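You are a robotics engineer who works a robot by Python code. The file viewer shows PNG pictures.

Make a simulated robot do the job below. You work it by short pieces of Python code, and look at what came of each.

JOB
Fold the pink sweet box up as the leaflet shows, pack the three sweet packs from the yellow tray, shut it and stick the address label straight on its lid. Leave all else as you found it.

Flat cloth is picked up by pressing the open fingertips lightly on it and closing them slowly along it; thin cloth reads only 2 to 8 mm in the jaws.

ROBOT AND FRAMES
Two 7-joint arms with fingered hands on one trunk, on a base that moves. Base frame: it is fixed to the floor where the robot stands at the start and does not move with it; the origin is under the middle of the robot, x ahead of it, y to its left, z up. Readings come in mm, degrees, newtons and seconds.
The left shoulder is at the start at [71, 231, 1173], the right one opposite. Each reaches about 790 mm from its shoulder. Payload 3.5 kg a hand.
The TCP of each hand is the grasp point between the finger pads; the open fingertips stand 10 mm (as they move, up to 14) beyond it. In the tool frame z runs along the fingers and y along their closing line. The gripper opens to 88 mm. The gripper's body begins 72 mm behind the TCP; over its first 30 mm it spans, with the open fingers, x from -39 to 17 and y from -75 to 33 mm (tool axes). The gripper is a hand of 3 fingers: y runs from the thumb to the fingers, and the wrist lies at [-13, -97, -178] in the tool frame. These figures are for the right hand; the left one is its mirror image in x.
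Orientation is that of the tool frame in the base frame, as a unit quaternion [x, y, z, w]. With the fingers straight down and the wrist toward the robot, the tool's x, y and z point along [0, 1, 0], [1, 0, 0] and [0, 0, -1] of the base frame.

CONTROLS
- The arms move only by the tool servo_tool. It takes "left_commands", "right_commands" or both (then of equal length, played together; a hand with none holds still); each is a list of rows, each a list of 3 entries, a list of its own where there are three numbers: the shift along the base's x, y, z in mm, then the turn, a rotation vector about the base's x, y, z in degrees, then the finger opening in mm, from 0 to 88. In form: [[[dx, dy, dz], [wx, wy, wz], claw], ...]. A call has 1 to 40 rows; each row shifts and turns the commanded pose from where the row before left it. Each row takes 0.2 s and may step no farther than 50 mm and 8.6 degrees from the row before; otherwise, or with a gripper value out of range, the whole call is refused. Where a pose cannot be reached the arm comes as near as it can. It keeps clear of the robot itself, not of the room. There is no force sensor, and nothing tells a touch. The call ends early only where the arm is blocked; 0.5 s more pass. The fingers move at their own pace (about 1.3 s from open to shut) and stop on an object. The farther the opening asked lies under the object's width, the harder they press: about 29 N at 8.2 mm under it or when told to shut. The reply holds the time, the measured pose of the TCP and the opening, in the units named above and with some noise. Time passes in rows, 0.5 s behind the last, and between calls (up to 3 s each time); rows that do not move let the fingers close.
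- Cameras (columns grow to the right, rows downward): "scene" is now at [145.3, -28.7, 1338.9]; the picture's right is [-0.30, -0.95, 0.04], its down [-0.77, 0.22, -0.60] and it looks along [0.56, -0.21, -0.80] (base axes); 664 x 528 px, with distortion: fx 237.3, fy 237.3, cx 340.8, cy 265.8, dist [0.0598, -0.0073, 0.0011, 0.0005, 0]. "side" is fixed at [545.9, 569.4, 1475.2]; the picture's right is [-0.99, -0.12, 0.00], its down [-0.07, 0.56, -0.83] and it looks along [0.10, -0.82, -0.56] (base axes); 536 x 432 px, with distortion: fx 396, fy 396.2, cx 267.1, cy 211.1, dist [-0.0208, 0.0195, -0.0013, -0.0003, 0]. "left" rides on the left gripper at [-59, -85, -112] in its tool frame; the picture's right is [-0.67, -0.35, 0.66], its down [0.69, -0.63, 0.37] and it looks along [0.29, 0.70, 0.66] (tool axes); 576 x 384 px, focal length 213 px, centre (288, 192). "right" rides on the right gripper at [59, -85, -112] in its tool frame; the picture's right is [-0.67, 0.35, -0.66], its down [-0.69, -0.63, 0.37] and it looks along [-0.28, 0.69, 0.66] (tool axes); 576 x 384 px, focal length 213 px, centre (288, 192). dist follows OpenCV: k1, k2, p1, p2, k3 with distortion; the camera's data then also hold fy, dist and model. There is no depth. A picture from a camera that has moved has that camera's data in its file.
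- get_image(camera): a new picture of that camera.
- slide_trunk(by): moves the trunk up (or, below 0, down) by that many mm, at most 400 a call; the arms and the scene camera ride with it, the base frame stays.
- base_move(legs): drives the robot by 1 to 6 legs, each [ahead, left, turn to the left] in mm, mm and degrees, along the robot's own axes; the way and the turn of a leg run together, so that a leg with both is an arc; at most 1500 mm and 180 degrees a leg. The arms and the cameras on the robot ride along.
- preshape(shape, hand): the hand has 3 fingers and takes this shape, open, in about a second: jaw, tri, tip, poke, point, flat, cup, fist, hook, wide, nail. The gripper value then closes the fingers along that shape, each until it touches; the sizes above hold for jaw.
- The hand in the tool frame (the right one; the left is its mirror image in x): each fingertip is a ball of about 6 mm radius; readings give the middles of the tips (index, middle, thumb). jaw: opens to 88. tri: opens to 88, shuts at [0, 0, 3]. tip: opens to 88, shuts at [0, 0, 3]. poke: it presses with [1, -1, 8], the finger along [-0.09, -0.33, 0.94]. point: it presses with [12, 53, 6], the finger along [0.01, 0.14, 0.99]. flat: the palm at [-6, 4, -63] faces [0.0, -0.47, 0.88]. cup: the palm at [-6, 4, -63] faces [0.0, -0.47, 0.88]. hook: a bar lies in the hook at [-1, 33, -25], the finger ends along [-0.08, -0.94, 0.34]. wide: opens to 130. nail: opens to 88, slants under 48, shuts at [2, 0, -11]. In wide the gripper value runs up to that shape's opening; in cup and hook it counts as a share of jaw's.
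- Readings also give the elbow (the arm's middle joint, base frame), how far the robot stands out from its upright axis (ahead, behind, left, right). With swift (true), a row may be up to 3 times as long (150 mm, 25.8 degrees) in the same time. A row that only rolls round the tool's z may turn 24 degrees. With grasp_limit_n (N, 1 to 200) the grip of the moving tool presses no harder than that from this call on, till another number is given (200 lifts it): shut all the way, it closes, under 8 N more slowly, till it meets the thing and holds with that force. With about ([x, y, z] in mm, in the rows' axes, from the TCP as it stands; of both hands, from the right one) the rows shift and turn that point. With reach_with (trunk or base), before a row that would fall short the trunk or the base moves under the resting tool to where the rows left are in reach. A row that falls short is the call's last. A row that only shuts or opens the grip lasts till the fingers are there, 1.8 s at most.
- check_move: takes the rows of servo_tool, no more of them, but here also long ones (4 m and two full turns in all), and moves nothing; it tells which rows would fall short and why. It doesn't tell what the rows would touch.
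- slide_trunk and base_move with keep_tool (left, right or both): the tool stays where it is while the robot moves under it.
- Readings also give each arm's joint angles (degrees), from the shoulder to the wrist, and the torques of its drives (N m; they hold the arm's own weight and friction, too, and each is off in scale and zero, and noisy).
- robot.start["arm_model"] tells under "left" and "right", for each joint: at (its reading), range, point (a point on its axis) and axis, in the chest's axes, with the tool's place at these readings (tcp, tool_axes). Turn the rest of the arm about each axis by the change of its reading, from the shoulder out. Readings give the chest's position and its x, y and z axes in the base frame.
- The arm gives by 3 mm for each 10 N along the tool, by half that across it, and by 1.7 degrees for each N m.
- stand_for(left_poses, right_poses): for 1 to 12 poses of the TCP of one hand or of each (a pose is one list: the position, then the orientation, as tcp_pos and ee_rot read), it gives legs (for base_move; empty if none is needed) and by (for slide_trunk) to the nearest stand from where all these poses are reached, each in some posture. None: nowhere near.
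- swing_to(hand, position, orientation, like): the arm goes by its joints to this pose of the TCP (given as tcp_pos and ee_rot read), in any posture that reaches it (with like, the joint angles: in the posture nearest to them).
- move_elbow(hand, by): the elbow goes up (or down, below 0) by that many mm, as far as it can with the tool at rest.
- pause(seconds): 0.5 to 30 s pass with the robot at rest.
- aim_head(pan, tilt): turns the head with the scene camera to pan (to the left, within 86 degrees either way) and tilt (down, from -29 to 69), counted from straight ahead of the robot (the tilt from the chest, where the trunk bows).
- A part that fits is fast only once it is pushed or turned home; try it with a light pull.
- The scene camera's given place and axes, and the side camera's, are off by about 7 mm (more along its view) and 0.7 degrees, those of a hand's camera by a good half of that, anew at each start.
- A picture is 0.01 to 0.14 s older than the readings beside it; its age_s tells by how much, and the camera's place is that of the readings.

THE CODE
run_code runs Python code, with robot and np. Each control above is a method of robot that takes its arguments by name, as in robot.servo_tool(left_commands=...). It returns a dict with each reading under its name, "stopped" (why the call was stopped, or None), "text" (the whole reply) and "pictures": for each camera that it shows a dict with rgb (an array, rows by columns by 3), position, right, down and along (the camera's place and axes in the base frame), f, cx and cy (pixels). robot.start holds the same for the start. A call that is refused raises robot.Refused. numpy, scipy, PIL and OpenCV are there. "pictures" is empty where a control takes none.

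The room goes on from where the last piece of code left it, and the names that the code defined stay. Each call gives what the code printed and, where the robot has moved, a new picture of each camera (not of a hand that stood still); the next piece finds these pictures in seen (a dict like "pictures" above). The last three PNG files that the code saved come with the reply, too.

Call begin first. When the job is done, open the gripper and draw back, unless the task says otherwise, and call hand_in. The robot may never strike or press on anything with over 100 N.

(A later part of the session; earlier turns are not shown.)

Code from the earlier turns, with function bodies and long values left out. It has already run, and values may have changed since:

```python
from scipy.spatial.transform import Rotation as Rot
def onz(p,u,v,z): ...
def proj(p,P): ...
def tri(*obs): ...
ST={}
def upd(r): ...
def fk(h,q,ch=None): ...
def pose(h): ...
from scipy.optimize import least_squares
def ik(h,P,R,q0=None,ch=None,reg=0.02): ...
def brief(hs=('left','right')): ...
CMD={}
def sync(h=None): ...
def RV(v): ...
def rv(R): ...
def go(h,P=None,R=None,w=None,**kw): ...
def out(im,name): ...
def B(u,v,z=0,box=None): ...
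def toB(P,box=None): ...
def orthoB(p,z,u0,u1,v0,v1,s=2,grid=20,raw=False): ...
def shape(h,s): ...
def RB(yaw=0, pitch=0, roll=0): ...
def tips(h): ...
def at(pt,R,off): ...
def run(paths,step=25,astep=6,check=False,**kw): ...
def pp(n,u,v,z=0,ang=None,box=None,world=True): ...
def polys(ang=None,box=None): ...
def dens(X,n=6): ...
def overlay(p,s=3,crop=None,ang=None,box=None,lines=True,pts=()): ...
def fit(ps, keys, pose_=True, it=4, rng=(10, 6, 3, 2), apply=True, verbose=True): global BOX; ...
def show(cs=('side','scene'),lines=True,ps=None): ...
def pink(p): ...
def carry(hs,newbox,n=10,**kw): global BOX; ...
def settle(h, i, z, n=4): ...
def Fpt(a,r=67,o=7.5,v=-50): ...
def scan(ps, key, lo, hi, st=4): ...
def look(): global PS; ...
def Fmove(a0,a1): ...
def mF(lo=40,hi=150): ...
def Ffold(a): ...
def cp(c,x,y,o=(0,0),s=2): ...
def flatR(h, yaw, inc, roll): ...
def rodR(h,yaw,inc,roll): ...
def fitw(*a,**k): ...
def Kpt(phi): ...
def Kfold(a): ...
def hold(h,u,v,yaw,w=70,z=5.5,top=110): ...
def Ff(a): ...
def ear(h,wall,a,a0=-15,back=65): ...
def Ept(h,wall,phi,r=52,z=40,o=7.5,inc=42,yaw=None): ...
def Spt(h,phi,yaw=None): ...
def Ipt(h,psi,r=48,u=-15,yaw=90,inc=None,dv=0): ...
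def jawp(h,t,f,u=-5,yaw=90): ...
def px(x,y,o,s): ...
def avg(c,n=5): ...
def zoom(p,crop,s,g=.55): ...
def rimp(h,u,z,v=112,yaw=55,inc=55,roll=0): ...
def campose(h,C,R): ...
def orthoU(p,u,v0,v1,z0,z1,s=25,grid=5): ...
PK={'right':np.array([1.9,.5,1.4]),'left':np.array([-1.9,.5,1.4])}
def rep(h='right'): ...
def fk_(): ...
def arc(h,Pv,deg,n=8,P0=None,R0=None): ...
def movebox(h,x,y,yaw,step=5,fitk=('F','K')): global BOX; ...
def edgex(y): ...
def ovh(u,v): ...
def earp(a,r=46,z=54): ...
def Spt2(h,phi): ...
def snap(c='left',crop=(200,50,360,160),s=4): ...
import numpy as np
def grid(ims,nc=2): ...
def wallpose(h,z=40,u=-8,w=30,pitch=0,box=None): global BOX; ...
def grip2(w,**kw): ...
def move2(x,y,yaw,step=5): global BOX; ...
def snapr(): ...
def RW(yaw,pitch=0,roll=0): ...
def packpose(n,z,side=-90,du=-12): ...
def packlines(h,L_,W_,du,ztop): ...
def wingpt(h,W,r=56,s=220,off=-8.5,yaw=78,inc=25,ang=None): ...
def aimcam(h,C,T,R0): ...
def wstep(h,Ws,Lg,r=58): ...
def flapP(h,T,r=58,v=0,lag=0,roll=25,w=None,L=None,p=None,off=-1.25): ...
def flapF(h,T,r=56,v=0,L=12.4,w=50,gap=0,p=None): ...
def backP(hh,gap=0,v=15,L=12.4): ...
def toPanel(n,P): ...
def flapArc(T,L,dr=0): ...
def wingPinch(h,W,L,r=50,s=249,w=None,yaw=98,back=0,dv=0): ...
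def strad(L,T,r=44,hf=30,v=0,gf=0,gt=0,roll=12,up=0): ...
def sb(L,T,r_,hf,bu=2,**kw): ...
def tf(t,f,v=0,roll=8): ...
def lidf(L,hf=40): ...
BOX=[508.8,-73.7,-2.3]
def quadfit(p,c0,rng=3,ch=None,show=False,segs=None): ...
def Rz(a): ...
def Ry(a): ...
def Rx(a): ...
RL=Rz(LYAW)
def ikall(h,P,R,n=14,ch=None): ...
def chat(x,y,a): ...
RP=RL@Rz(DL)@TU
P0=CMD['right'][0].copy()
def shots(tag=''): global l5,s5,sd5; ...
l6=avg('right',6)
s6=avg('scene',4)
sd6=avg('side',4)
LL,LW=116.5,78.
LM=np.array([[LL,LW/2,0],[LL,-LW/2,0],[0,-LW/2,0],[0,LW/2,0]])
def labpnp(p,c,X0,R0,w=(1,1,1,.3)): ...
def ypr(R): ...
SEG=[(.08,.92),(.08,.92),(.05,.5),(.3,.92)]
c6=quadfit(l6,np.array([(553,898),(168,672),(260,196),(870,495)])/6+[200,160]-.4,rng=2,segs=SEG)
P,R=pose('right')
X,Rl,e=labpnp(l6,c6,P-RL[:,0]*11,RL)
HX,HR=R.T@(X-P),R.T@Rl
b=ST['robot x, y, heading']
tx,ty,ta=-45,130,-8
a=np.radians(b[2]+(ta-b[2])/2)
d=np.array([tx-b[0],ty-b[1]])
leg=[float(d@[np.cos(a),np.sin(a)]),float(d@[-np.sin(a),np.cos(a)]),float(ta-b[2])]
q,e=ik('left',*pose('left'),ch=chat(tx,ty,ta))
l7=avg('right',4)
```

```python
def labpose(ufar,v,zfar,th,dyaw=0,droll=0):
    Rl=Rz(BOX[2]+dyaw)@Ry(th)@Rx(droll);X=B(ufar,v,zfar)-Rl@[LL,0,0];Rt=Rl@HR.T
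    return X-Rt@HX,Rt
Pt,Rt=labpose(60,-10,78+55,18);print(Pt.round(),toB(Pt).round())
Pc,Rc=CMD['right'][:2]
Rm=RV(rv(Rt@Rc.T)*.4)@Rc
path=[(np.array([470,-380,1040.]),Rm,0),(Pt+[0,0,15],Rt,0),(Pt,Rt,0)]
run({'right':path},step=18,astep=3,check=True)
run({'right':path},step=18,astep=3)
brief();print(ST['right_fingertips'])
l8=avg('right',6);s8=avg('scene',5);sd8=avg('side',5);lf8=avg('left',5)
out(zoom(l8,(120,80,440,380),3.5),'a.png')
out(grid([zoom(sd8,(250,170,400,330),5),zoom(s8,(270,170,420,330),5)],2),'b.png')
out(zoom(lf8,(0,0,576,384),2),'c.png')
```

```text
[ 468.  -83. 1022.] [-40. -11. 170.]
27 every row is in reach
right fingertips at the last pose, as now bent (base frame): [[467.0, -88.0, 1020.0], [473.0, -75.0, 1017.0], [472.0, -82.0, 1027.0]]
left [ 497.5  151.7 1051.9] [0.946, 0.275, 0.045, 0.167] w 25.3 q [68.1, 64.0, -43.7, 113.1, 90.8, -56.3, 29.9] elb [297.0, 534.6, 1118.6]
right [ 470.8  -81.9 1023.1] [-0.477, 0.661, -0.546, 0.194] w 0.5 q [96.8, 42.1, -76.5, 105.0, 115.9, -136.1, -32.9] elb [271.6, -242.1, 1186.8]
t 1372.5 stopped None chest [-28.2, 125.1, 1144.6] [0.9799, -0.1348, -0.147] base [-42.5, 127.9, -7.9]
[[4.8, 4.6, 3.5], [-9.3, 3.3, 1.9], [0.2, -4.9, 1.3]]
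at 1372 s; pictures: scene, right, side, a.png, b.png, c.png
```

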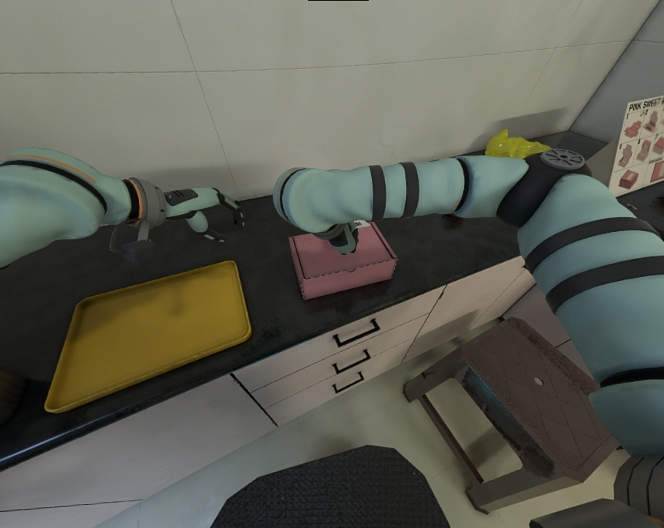

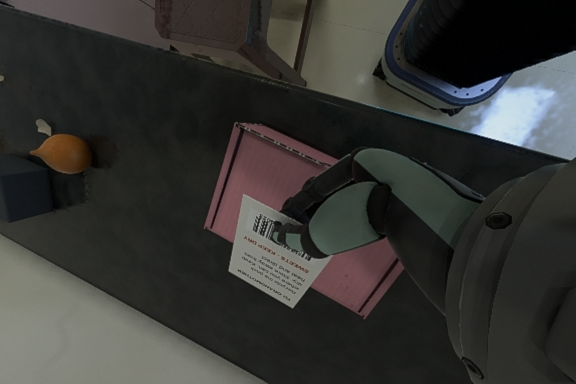

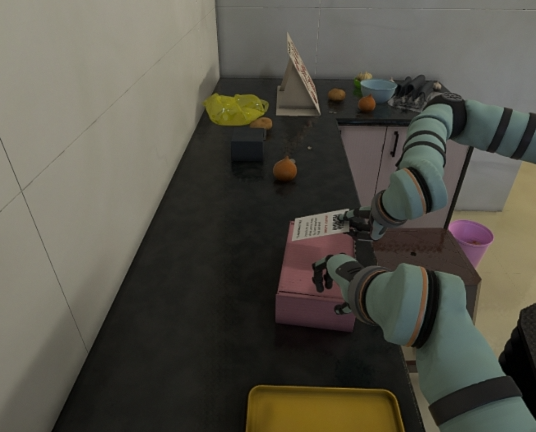

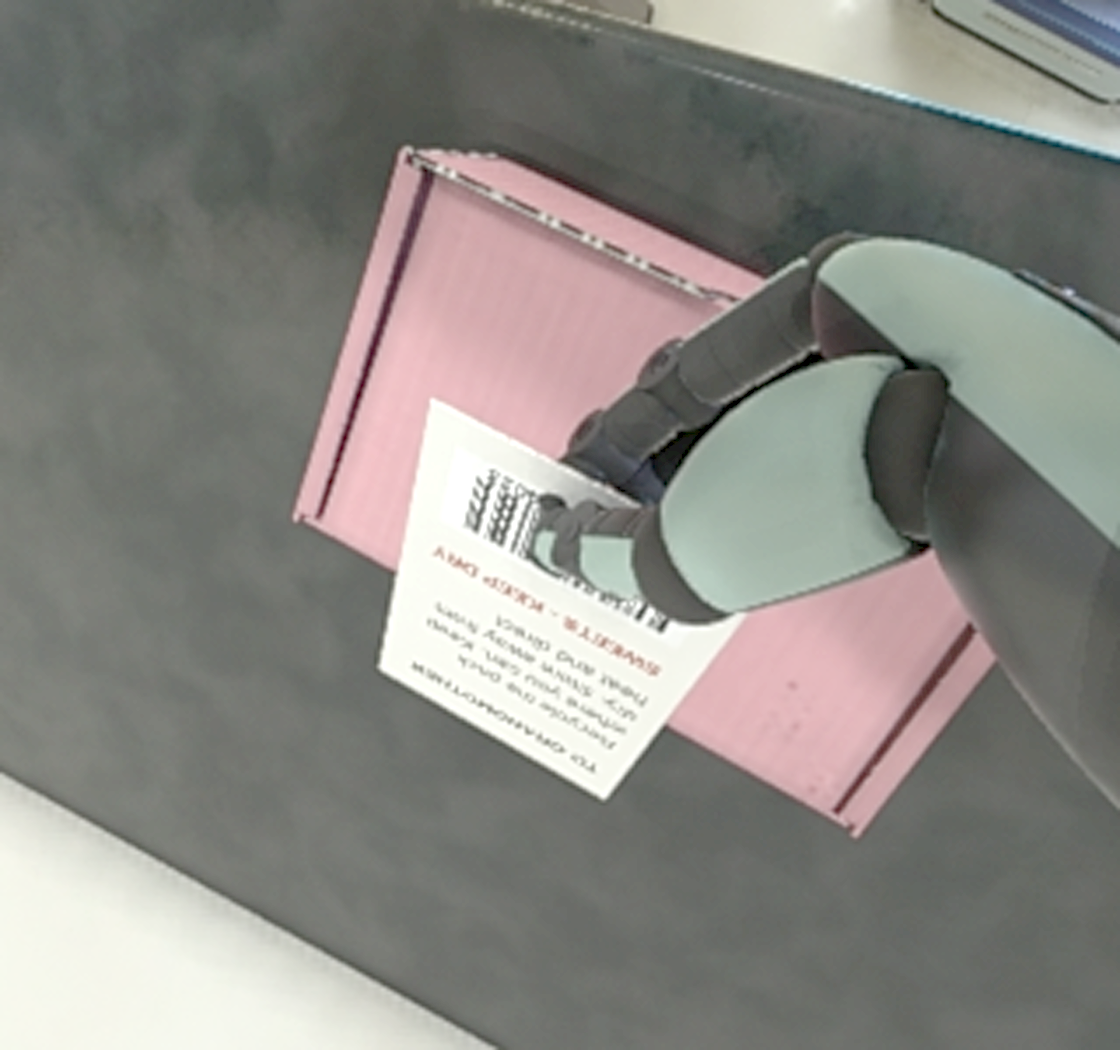

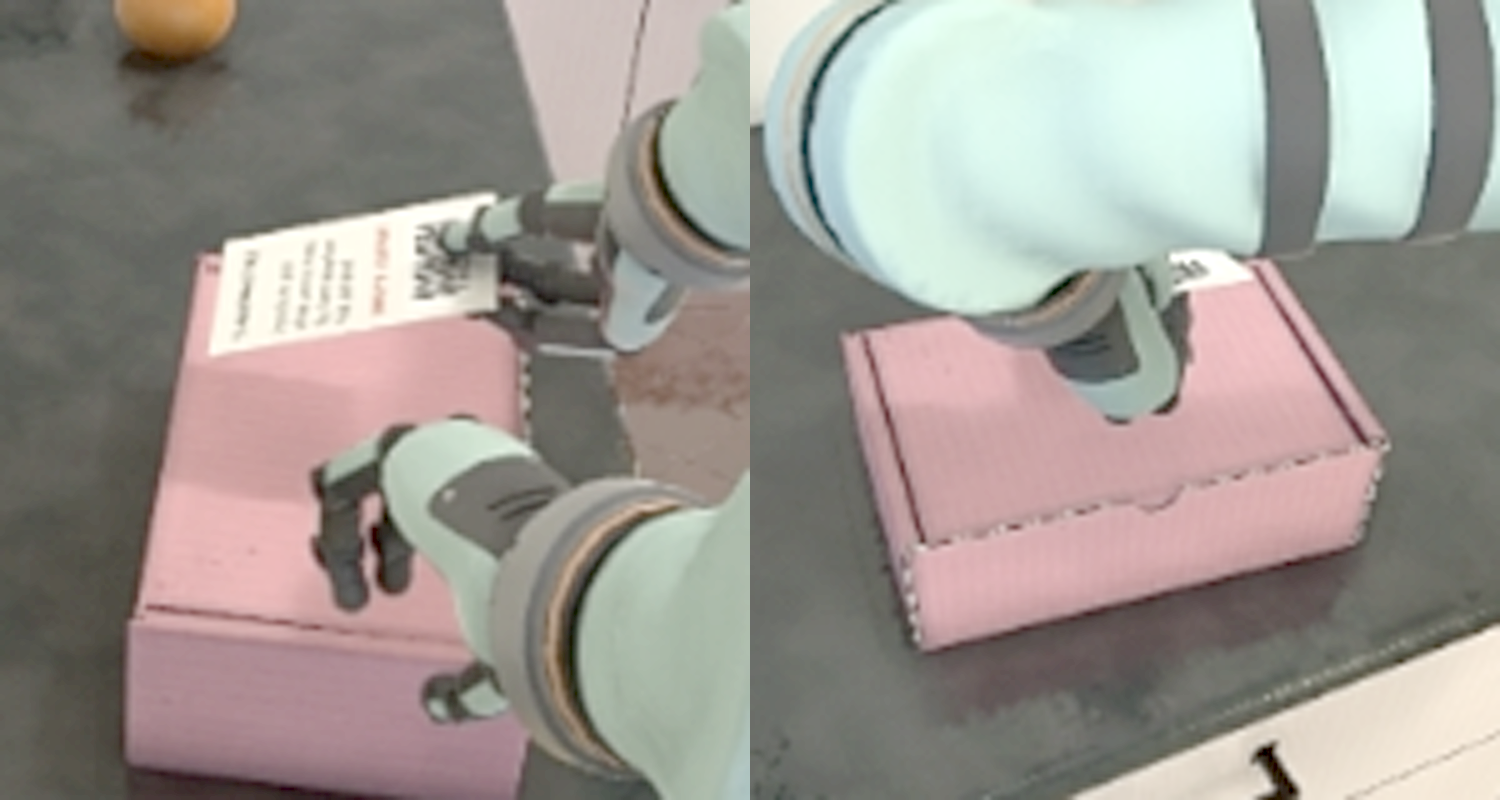

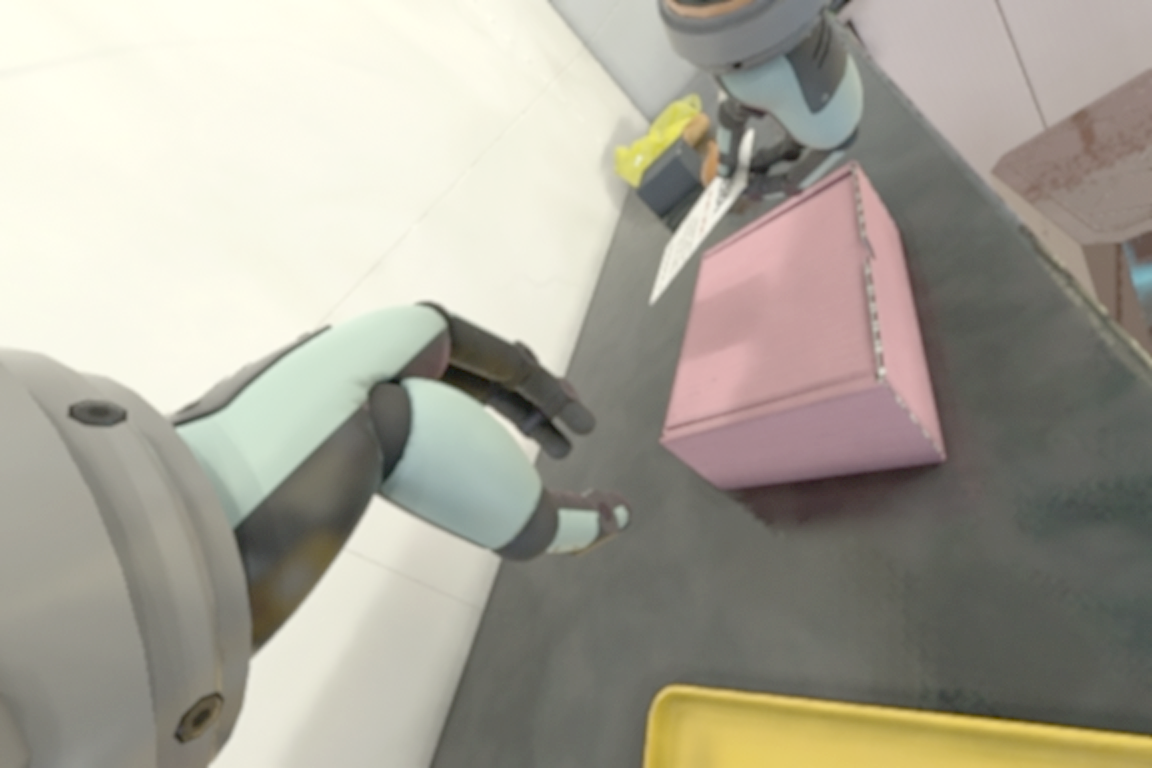

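```python
c8=quadfit(l8,np.array([(605,800),(378,667),(432,397),(775,582)])/3.5+[120,80]-.4,rng=2,segs=SEG);print(c8.round(1))
cs8=quadfit(sd8,np.array([(210,356),(225,240),(497,192),(499,309)])/5+[250,170]-.4,rng=1.5,segs=[(.1,.9),(.1,.85),(.75,.95),(.1,.9)]);print(cs8.round(1))
T8=[]
for a,b in zip(c8,cs8):
    X,e=tri((l8,*a),(sd8,*b));T8.append(X);print(toB(X).round(1),e)
T8=np.array(T8);print([round(np.linalg.norm(T8[i]-T8[(i+1)%4]),1) for i in range(4)])
P,R=pose('right')
X,Rl,e=labpnp(l8,c8,P+R@HX,R@HR);print('pnp',ypr(Rz(-BOX[2])@Rl),e,[toB(x).round(1).tolist() for x in X+LM@Rl.T])
print('left cam far-left',toB(tri((l8,*c8[0]),(lf8,325.5,152))[0]),tri((l8,*c8[0]),(lf8,325.5,152))[1])
B0=list(BOX)
print(fit([l8,lf8,sd8,s8],[],apply=False))
out(overlay(l8,s=4,crop=(180,100,420,340),pts=list(T8)),'a.png')
out(overlay(lf8,s=5,crop=(300,50,490,260),pts=list(T8)),'b.png')
```

```text
[[292.4 308.1]
 [227.8 270.6]
 [242.8 193.1]
 [341.5 243.7]]
[[291.2 240.6]
 [294.8 217.9]
 [349.3 207.7]
 [348.5 230.9]]
[ 58.   28.2 136.1] [0.8, 0.8]
[ 58.3 -48.6 136.9] [0.6, 0.6]
[-51.2 -47.  175.7] [0.7, 0.7]
[-49.5  28.6 172.5] [0.1, 0.1]
[np.float64(76.8), np.float64(116.1), np.float64(75.7), np.float64(113.5)]
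pnp [-0.4 18.8 -0.9] 0.1505701739581383 [[62.0, 28.3, 133.1], [61.8, -49.7, 134.3], [-48.5, -48.9, 171.8], [-48.3, 29.1, 170.7]]
left cam far-left [ 59.8  28.  134.2] [0.8, 0.8]
fit [508.4 -75.4  -2.4] {} n 901 med 0.64
None
at 1372 s; pictures: a.png, b.png
```

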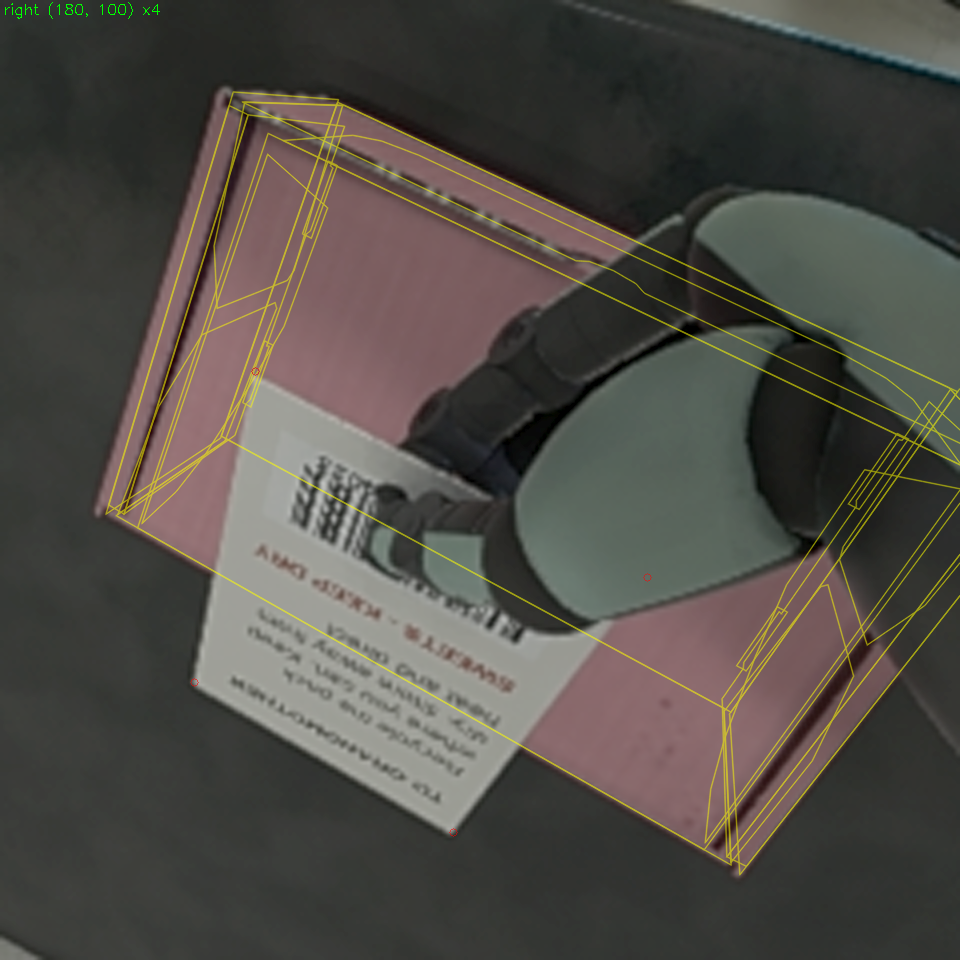

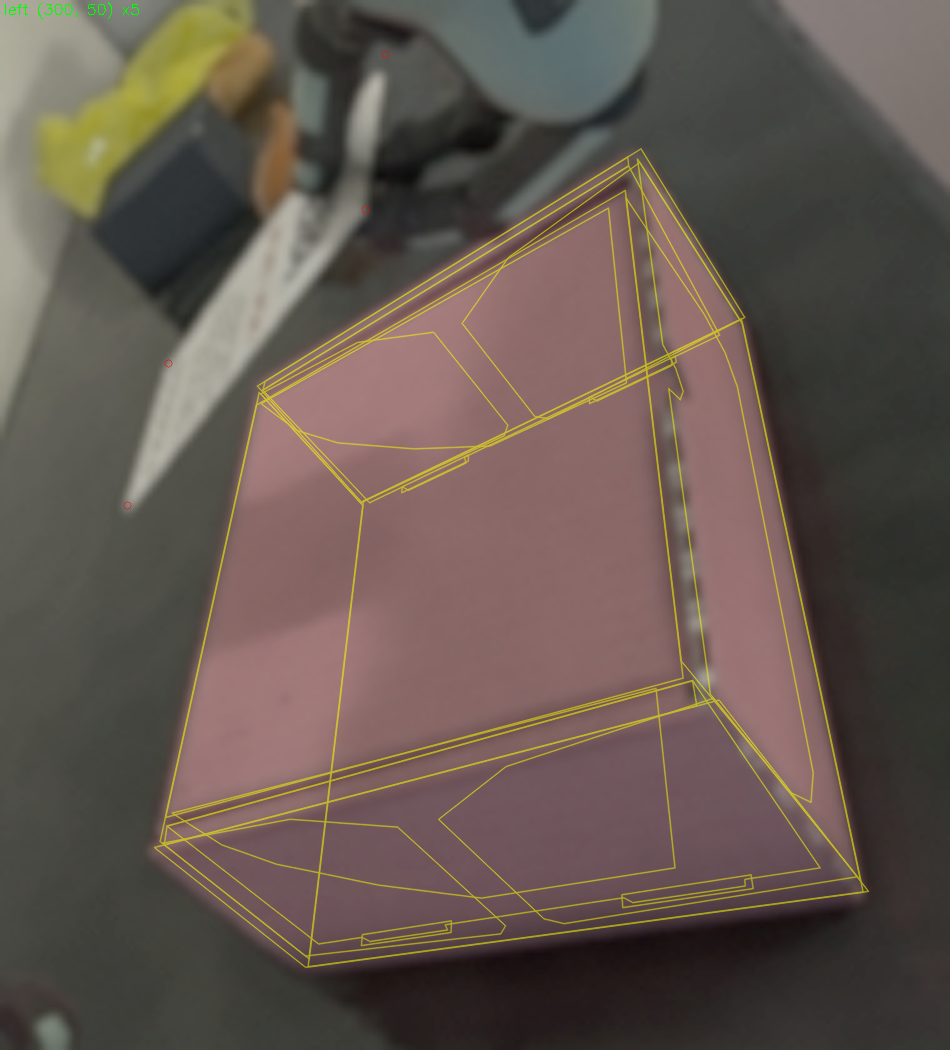

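```python
BOX=[508.6,-74.8,-2.3]
print(PK)
RLp=RB(-75,19)
for z in (190,130,87):
    P,_=at(B(50,-10,z),RLp,PK['left']);q,e=ik('left',P,RLp);print(z,q.round(),round(e,1),fk('left',q)[2][3].round())
shape('left','poke');print(ST['left_width'],ST['left_fingertips'])
# lower label
Pc,Rc=CMD['right'][:2]
go('right',Pc+[0,0,-44],Rc,0,step=8)
P,_=at(B(55,40,170),RLp,PK['left'])
go('left',P,RLp,None,step=18,astep=4)
brief();print(ST['left_fingertips'],toB(tips('left')).round(1))
l9=avg('right',6);sd9=avg('side',5);lf9=avg('left',5)
out(zoom(l9,(160,100,440,380),4),'a.png')
out(zoom(sd9,(250,170,400,330),6),'b.png')
out(zoom(lf9,(200,0,576,330),3),'c.png')
```

```text
{'right': array([1.9, 0.5, 1.4]), 'left': array([-1.9,  0.5,  1.4])}
190 [ 89.  14. -43.  50. 104. -63. -11.] 0.0 [ 353.  273. 1118.]
130 [ 84.  12. -44.  49. 101. -58. -17.] 0.0 [ 347.  273. 1085.]
87 [ 80.  10. -44.  46. 100. -55. -23.] 0.0 [ 340.  269. 1063.]
0.1 [[-2.0, 4.9, 2.8], [7.8, -3.6, -37.5], [-8.7, 1.8, -32.8]]
left [ 566.1  -37.2 1021.7] [0.98, 0.108, 0.016, 0.165] w 0.1 q [83.8, 24.1, -47.2, 61.0, 107.7, -61.5, -11.5] elb [359.8, 326.1, 1103.8]
right [470.  -83.6 979.3] [-0.478, 0.661, -0.545, 0.195] w 0.3 q [91.4, 40.5, -77.5, 105.0, 108.7, -133.6, -33.2] elb [272.2, -240.9, 1154.9]
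t 1379.1 stopped None chest [-27.3, 122.8, 1145.8] [0.9799, -0.1346, -0.1473] base [-42.5, 127.9, -7.9]
[[-2.1, 0.0, 2.4], [8.7, -3.2, -39.9], [-5.2, -2.2, -33.9]] [[ 54.1  38.6 167.4]
 [ 60.4  57.7 206.3]
 [ 47.7  51.3 201. ]]
at 1379 s; pictures: scene, right, left, side, a.png, b.png, c.png
```

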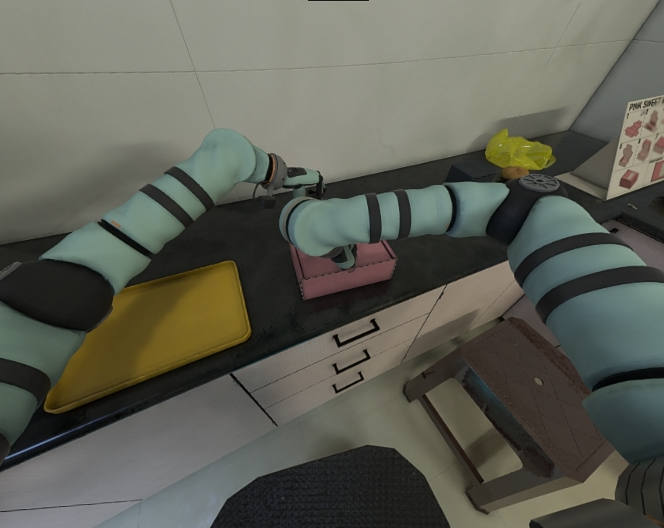

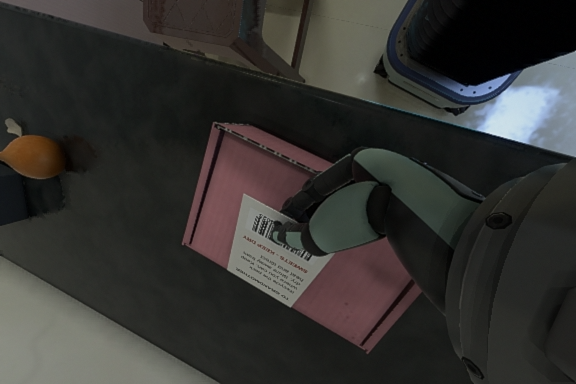

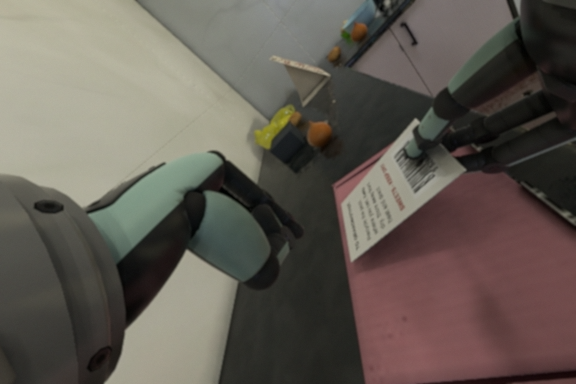

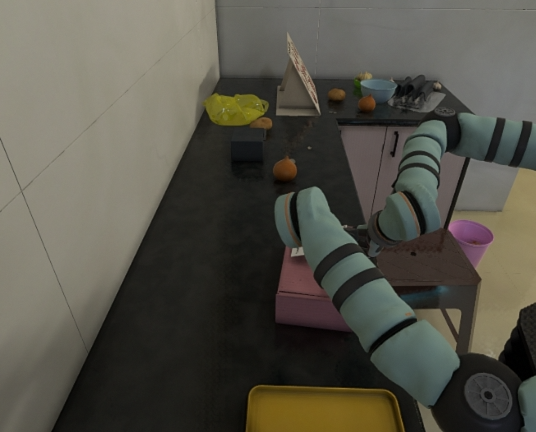

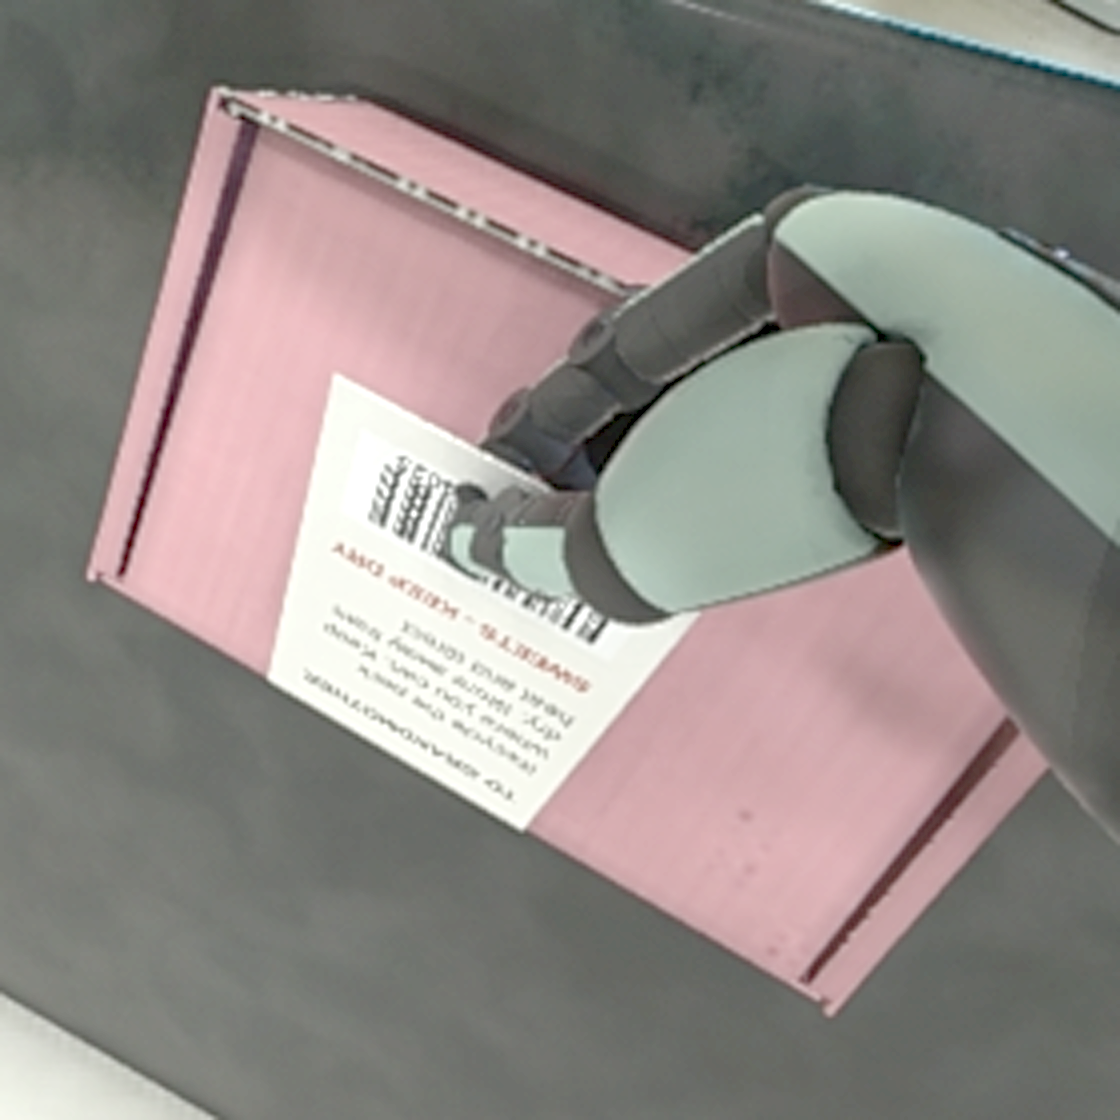

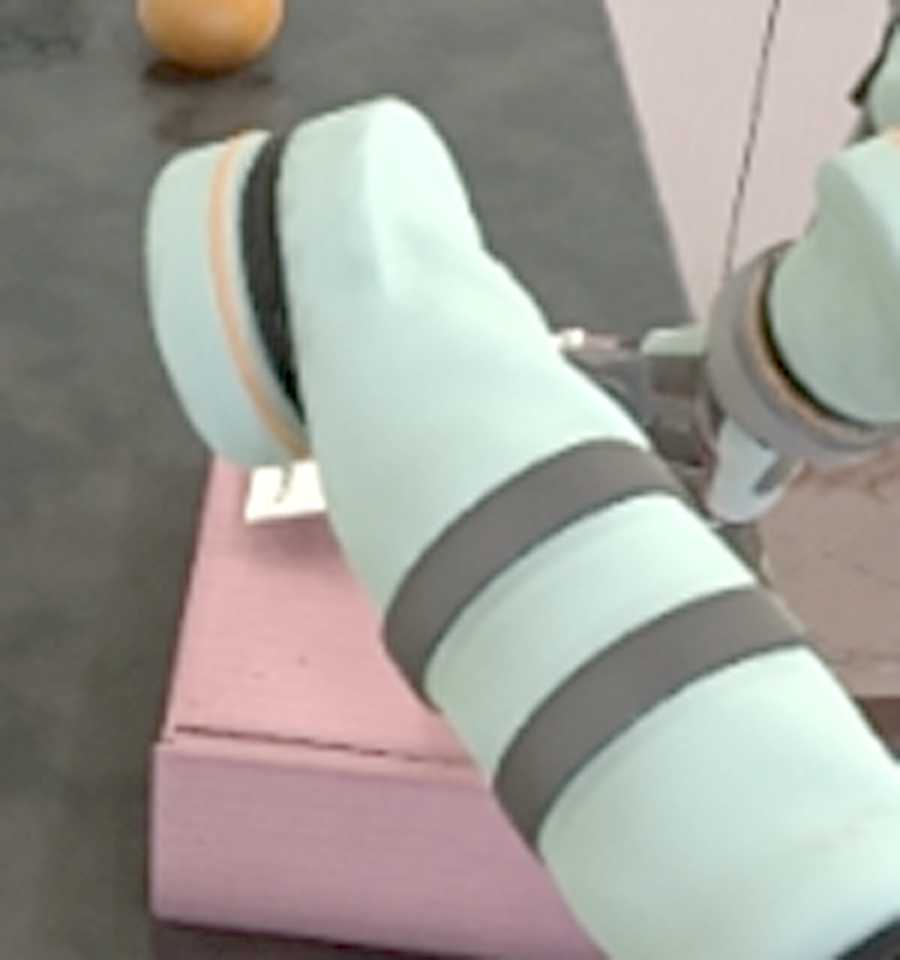

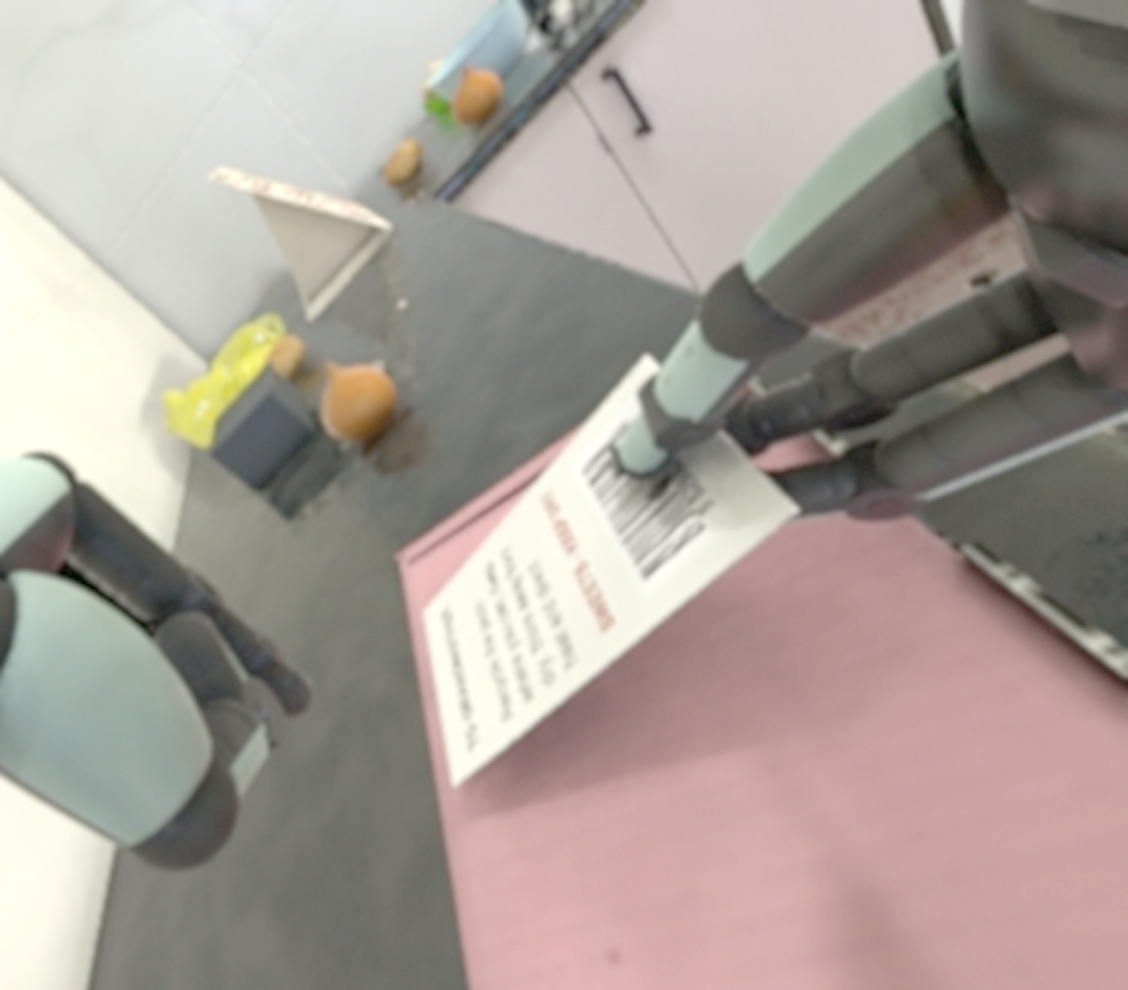

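```python
LL,LW=115.,76.6
LM=np.array([[LL,LW/2,0],[LL,-LW/2,0],[0,-LW/2,0],[0,LW/2,0]])
gch=lambda a:a[...,1]
def labfit(obs,X0,R0):
    def f(x):
        R=RV(x[3:6])@R0;Q=X0+x[:3]+LM@R.T
        return np.concatenate([((proj(p,Q)-c)*np.array(w)[:,None]).ravel() for p,c,w in obs])
    s=least_squares(f,np.zeros(6));X=X0+s.x[:3];R=RV(s.x[3:])@R0
    print('ypr',ypr(Rz(-BOX[2])@R),'res',np.abs(s.fun).max().round(2),[toB(x).round(1).tolist() for x in X+LM@R.T]);return X,R
c9=quadfit(l9,c8,rng=2.5,segs=SEG,ch=gch)
cl9=quadfit(lf9,np.array([(456,786),(423,610),(646,354),(799,511)])/3+[200,0]-.33,rng=2,segs=[(.1,.9),(.1,.85),(.55,.95),(.1,.9)],ch=gch)
print(c9.round(1),cl9.round(1))
P,R=pose('right')
X9,R9=labfit([(l9,c9,(1,1,1,.3)),(lf9,cl9,(1,1,.6,1))],P+R@HX,R@HR)
labfit([(l9,c9,(1,1,1,.3))],X9,R9);labfit([(lf9,cl9,(1,1,.6,1))],X9,R9)
for a,b in zip(c9,cl9):
    X,e=tri((l9,*a),(lf9,*b));print(toB(X).round(1),e)
fit([l9],[],apply=False);fit([lf9],[],apply=False)
print('TCP',toB(P).round(1),toB(tips('right')).round(1))
out(grid([orthoB(l9,78,-100,100,-140,140,s=3),orthoB(lf9,78,-100,100,-140,140,s=3)],2),'a.png')
```

```text
[[290.  307.2]
 [226.4 269.4]
 [243.  192.6]
 [341.3 244.7]] [[350.5 262.7]
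 [340.5 203.7]
 [415.6 116.3]
 [465.8 169.4]]
ypr [-1.8 19.6 -0.6] res 0.83 [[59.8, 26.1, 92.9], [57.6, -50.4, 93.7], [-50.6, -47.0, 132.4], [-48.5, 29.6, 131.6]]
ypr [-1.6 18.9 -1.1] res 0.17 [[60.1, 26.3, 91.9], [58.4, -50.2, 93.3], [-50.3, -47.1, 130.6], [-48.6, 29.4, 129.2]]
ypr [-2.  20.  -1.2] res 0.2 [[59.8, 26.3, 93.1], [57.6, -50.2, 94.6], [-50.4, -46.4, 133.9], [-48.2, 30.2, 132.4]]
[59.8 26.1 92.5] [0.2, 0.2]
[ 57.5 -49.9  94.6] [0.4, 0.4]
[-51.1 -46.5 133.3] [0.6, 0.6]
[-49.1  29.  130.6] [0.8, 0.8]
fit [509.4 -76.4  -2.6] {} n 116 med 0.2
fit [510.6 -79.5  -2. ] {} n 85 med 0.07
TCP [-38.2 -10.3 127.3] [[-39.4 -16.5 123.2]
 [-33.4  -2.5 121.1]
 [-35.2 -10.8 131.4]]
at 1379 s; pictures: a.png
```

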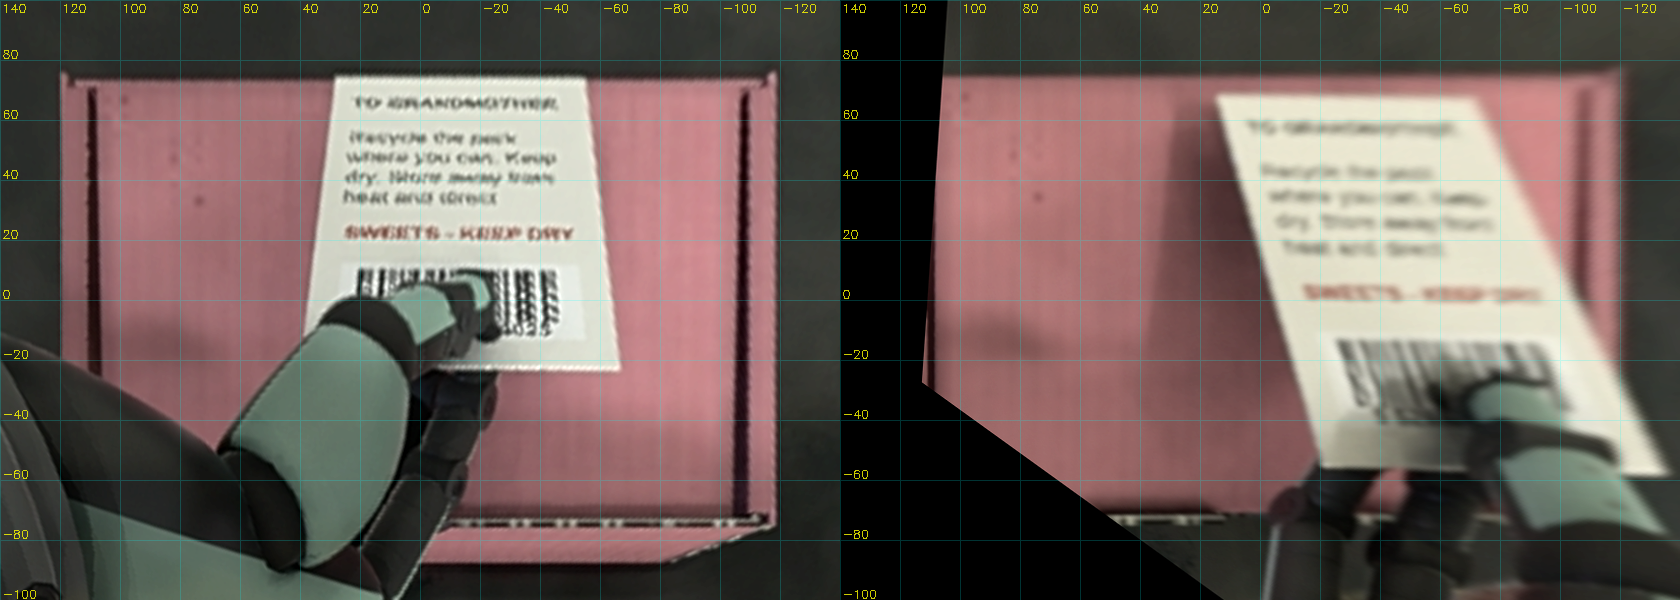

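```python
def adjust(X,Rl,dyaw,droll,dxyz):
    C=X+Rl@[LL,0,0];Q=Rz(dyaw)@RV(Rl[:,0]*droll)
    Pc,Rc=CMD['right'][:2]
    return C+Q@(Pc-C)+Rz(BOX[2])@np.array(dxyz,float),Q@Rc,Q
def measure(X,Rl):
    global lr,ll_
    lr=avg('right',4);ll_=avg('left',4)
    Q=X+LM@Rl.T
    cr=quadfit(lr,proj(lr,Q),rng=3.5,segs=SEG,ch=gch)
    cl=quadfit(ll_,proj(ll_,Q),rng=3.5,segs=[(.1,.9),(.1,.85),(.6,.95),(.1,.9)],ch=gch)
    X,Rl=labfit([(lr,cr,(1,1,1,.3)),(ll_,cl,(1,1,.6,1))],X,Rl)
    # far edge against the lid's back edge, in each camera
    for p,c in ((lr,cr),(ll_,cl)):
        a,b=toB(onz(p,*c[0],930)),toB(onz(p,*c[1],930));print('  far edge on lid plane',a.round(1)[:2],b.round(1)[:2],round(np.degrees(np.arctan2(b[0]-a[0],a[1]-b[1])),1))
    return X,Rl
P1,R1,Q=adjust(X9,R9,1.7,0.8,(0.8,1,-11))
Pm,Rm=pose('right');hx,hr=Rm.T@(X9-Pm),Rm.T@R9
go('right',P1,R1,0,step=3,astep=1)
Pm,Rm=pose('right');X10,R10=measure(Pm+Rm@hx,Rm@hr);print(toB(Pm).round(1))
out(grid([orthoB(lr,78,-100,100,-140,140,s=3),orthoB(ll_,78,-100,100,-140,140,s=3)],2),'a.png')
```

```text
ypr [-0.2 19.6 -0.2] res 0.46 [[58.7, 28.9, 81.4], [58.6, -47.7, 81.6], [-49.7, -47.4, 120.2], [-49.6, 29.2, 120.0]]
  far edge on lid plane [61.9 29.5] [ 62.6 -48.5] 0.5
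  far edge on lid plane [60.6 27. ] [ 60.7 -52.3] 0.1
[-37.7 -11.  115.8]
at 1381 s; pictures: scene, right, side, a.png
```

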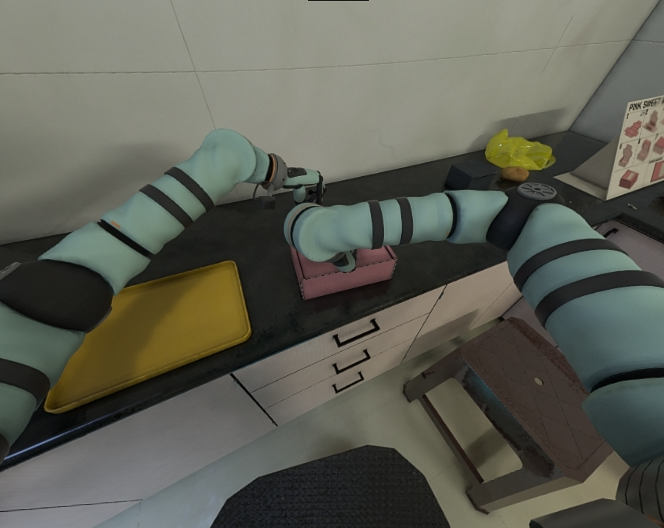

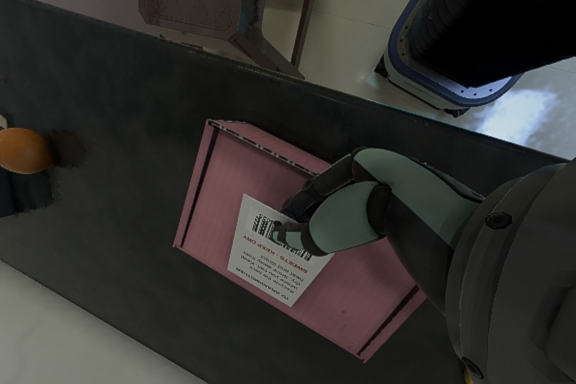

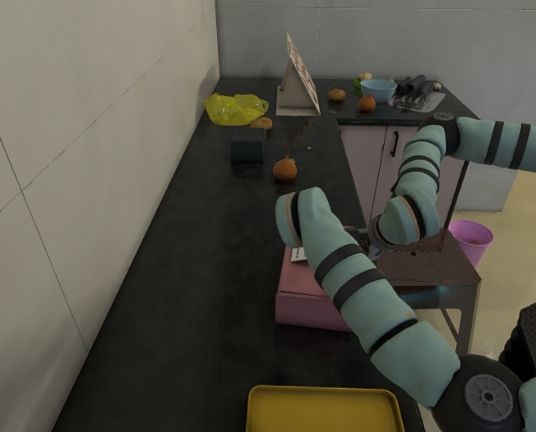

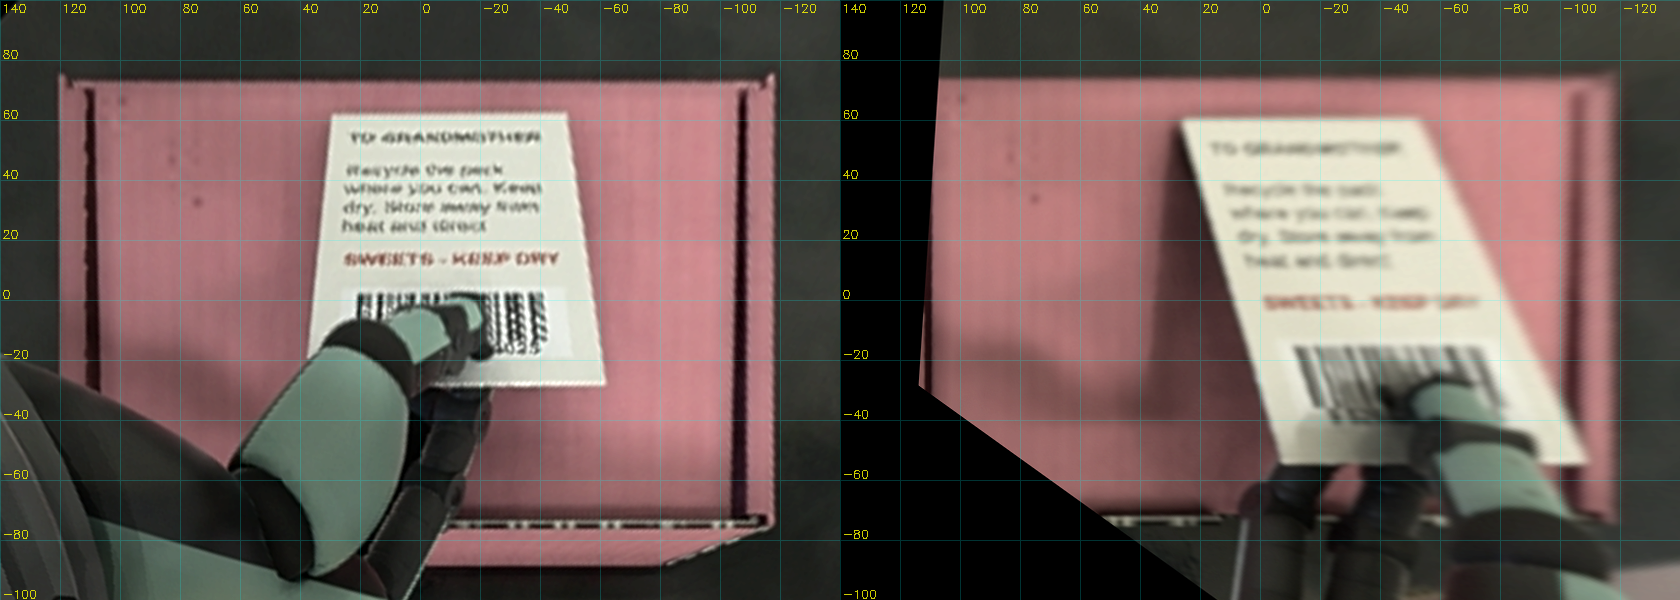

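```python
Pm,Rm=pose('right');hx,hr=Rm.T@(X10-Pm),Rm.T@R10
go('right',CMD['right'][0]+[0,0,-5.5],None,0,step=2)
Pm,Rm=pose('right');X11,R11=measure(Pm+Rm@hx,Rm@hr);print(toB(Pm).round(1))
PKL=np.array([-2.1,0,2.4])
P,_=at(B(51,-9.5,120),RLp,PKL);go('left',P,RLp,None,step=12)
P,_=at(B(51,-9.5,96),RLp,PKL);go('left',P,RLp,None,step=6)
upd(robot.pause(seconds=.5))
print('tip',toB(tips('left')[0]).round(1),ST['left_fingertips'][0],ST['left_joint torques'])
lr=avg('right',4);ll_=avg('left',4)
out(overlay(lr,s=5,crop=(190,190,380,370),lines=False,pts=[tips('left')[0]]+list(X11+LM@R11.T)),'a.png')
out(overlay(ll_,s=4,crop=(220,60,500,330),lines=False,pts=[tips('left')[0]]+list(X11+LM@R11.T)),'b.png')
```

```text
ypr [ 0.2 17.9 -0.5] res 1.14 [[59.4, 28.4, 75.9], [59.9, -48.2, 76.5], [-49.6, -48.6, 111.8], [-50.0, 28.0, 111.2]]
  far edge on lid plane [57.6 27.9] [ 58.1 -48.3] 0.4
  far edge on lid plane [58.6 30.8] [ 59.  -46.7] 0.3
[-37.8 -11.4 112.3]
tip [47.9 -9.6 94.8] [-2.1, 0.0, 2.4] [11.72, 3.17, 2.99, 3.47, 0.34, 0.52, 0.1]
at 1386 s; pictures: scene, right, left, side, a.png, b.png
```

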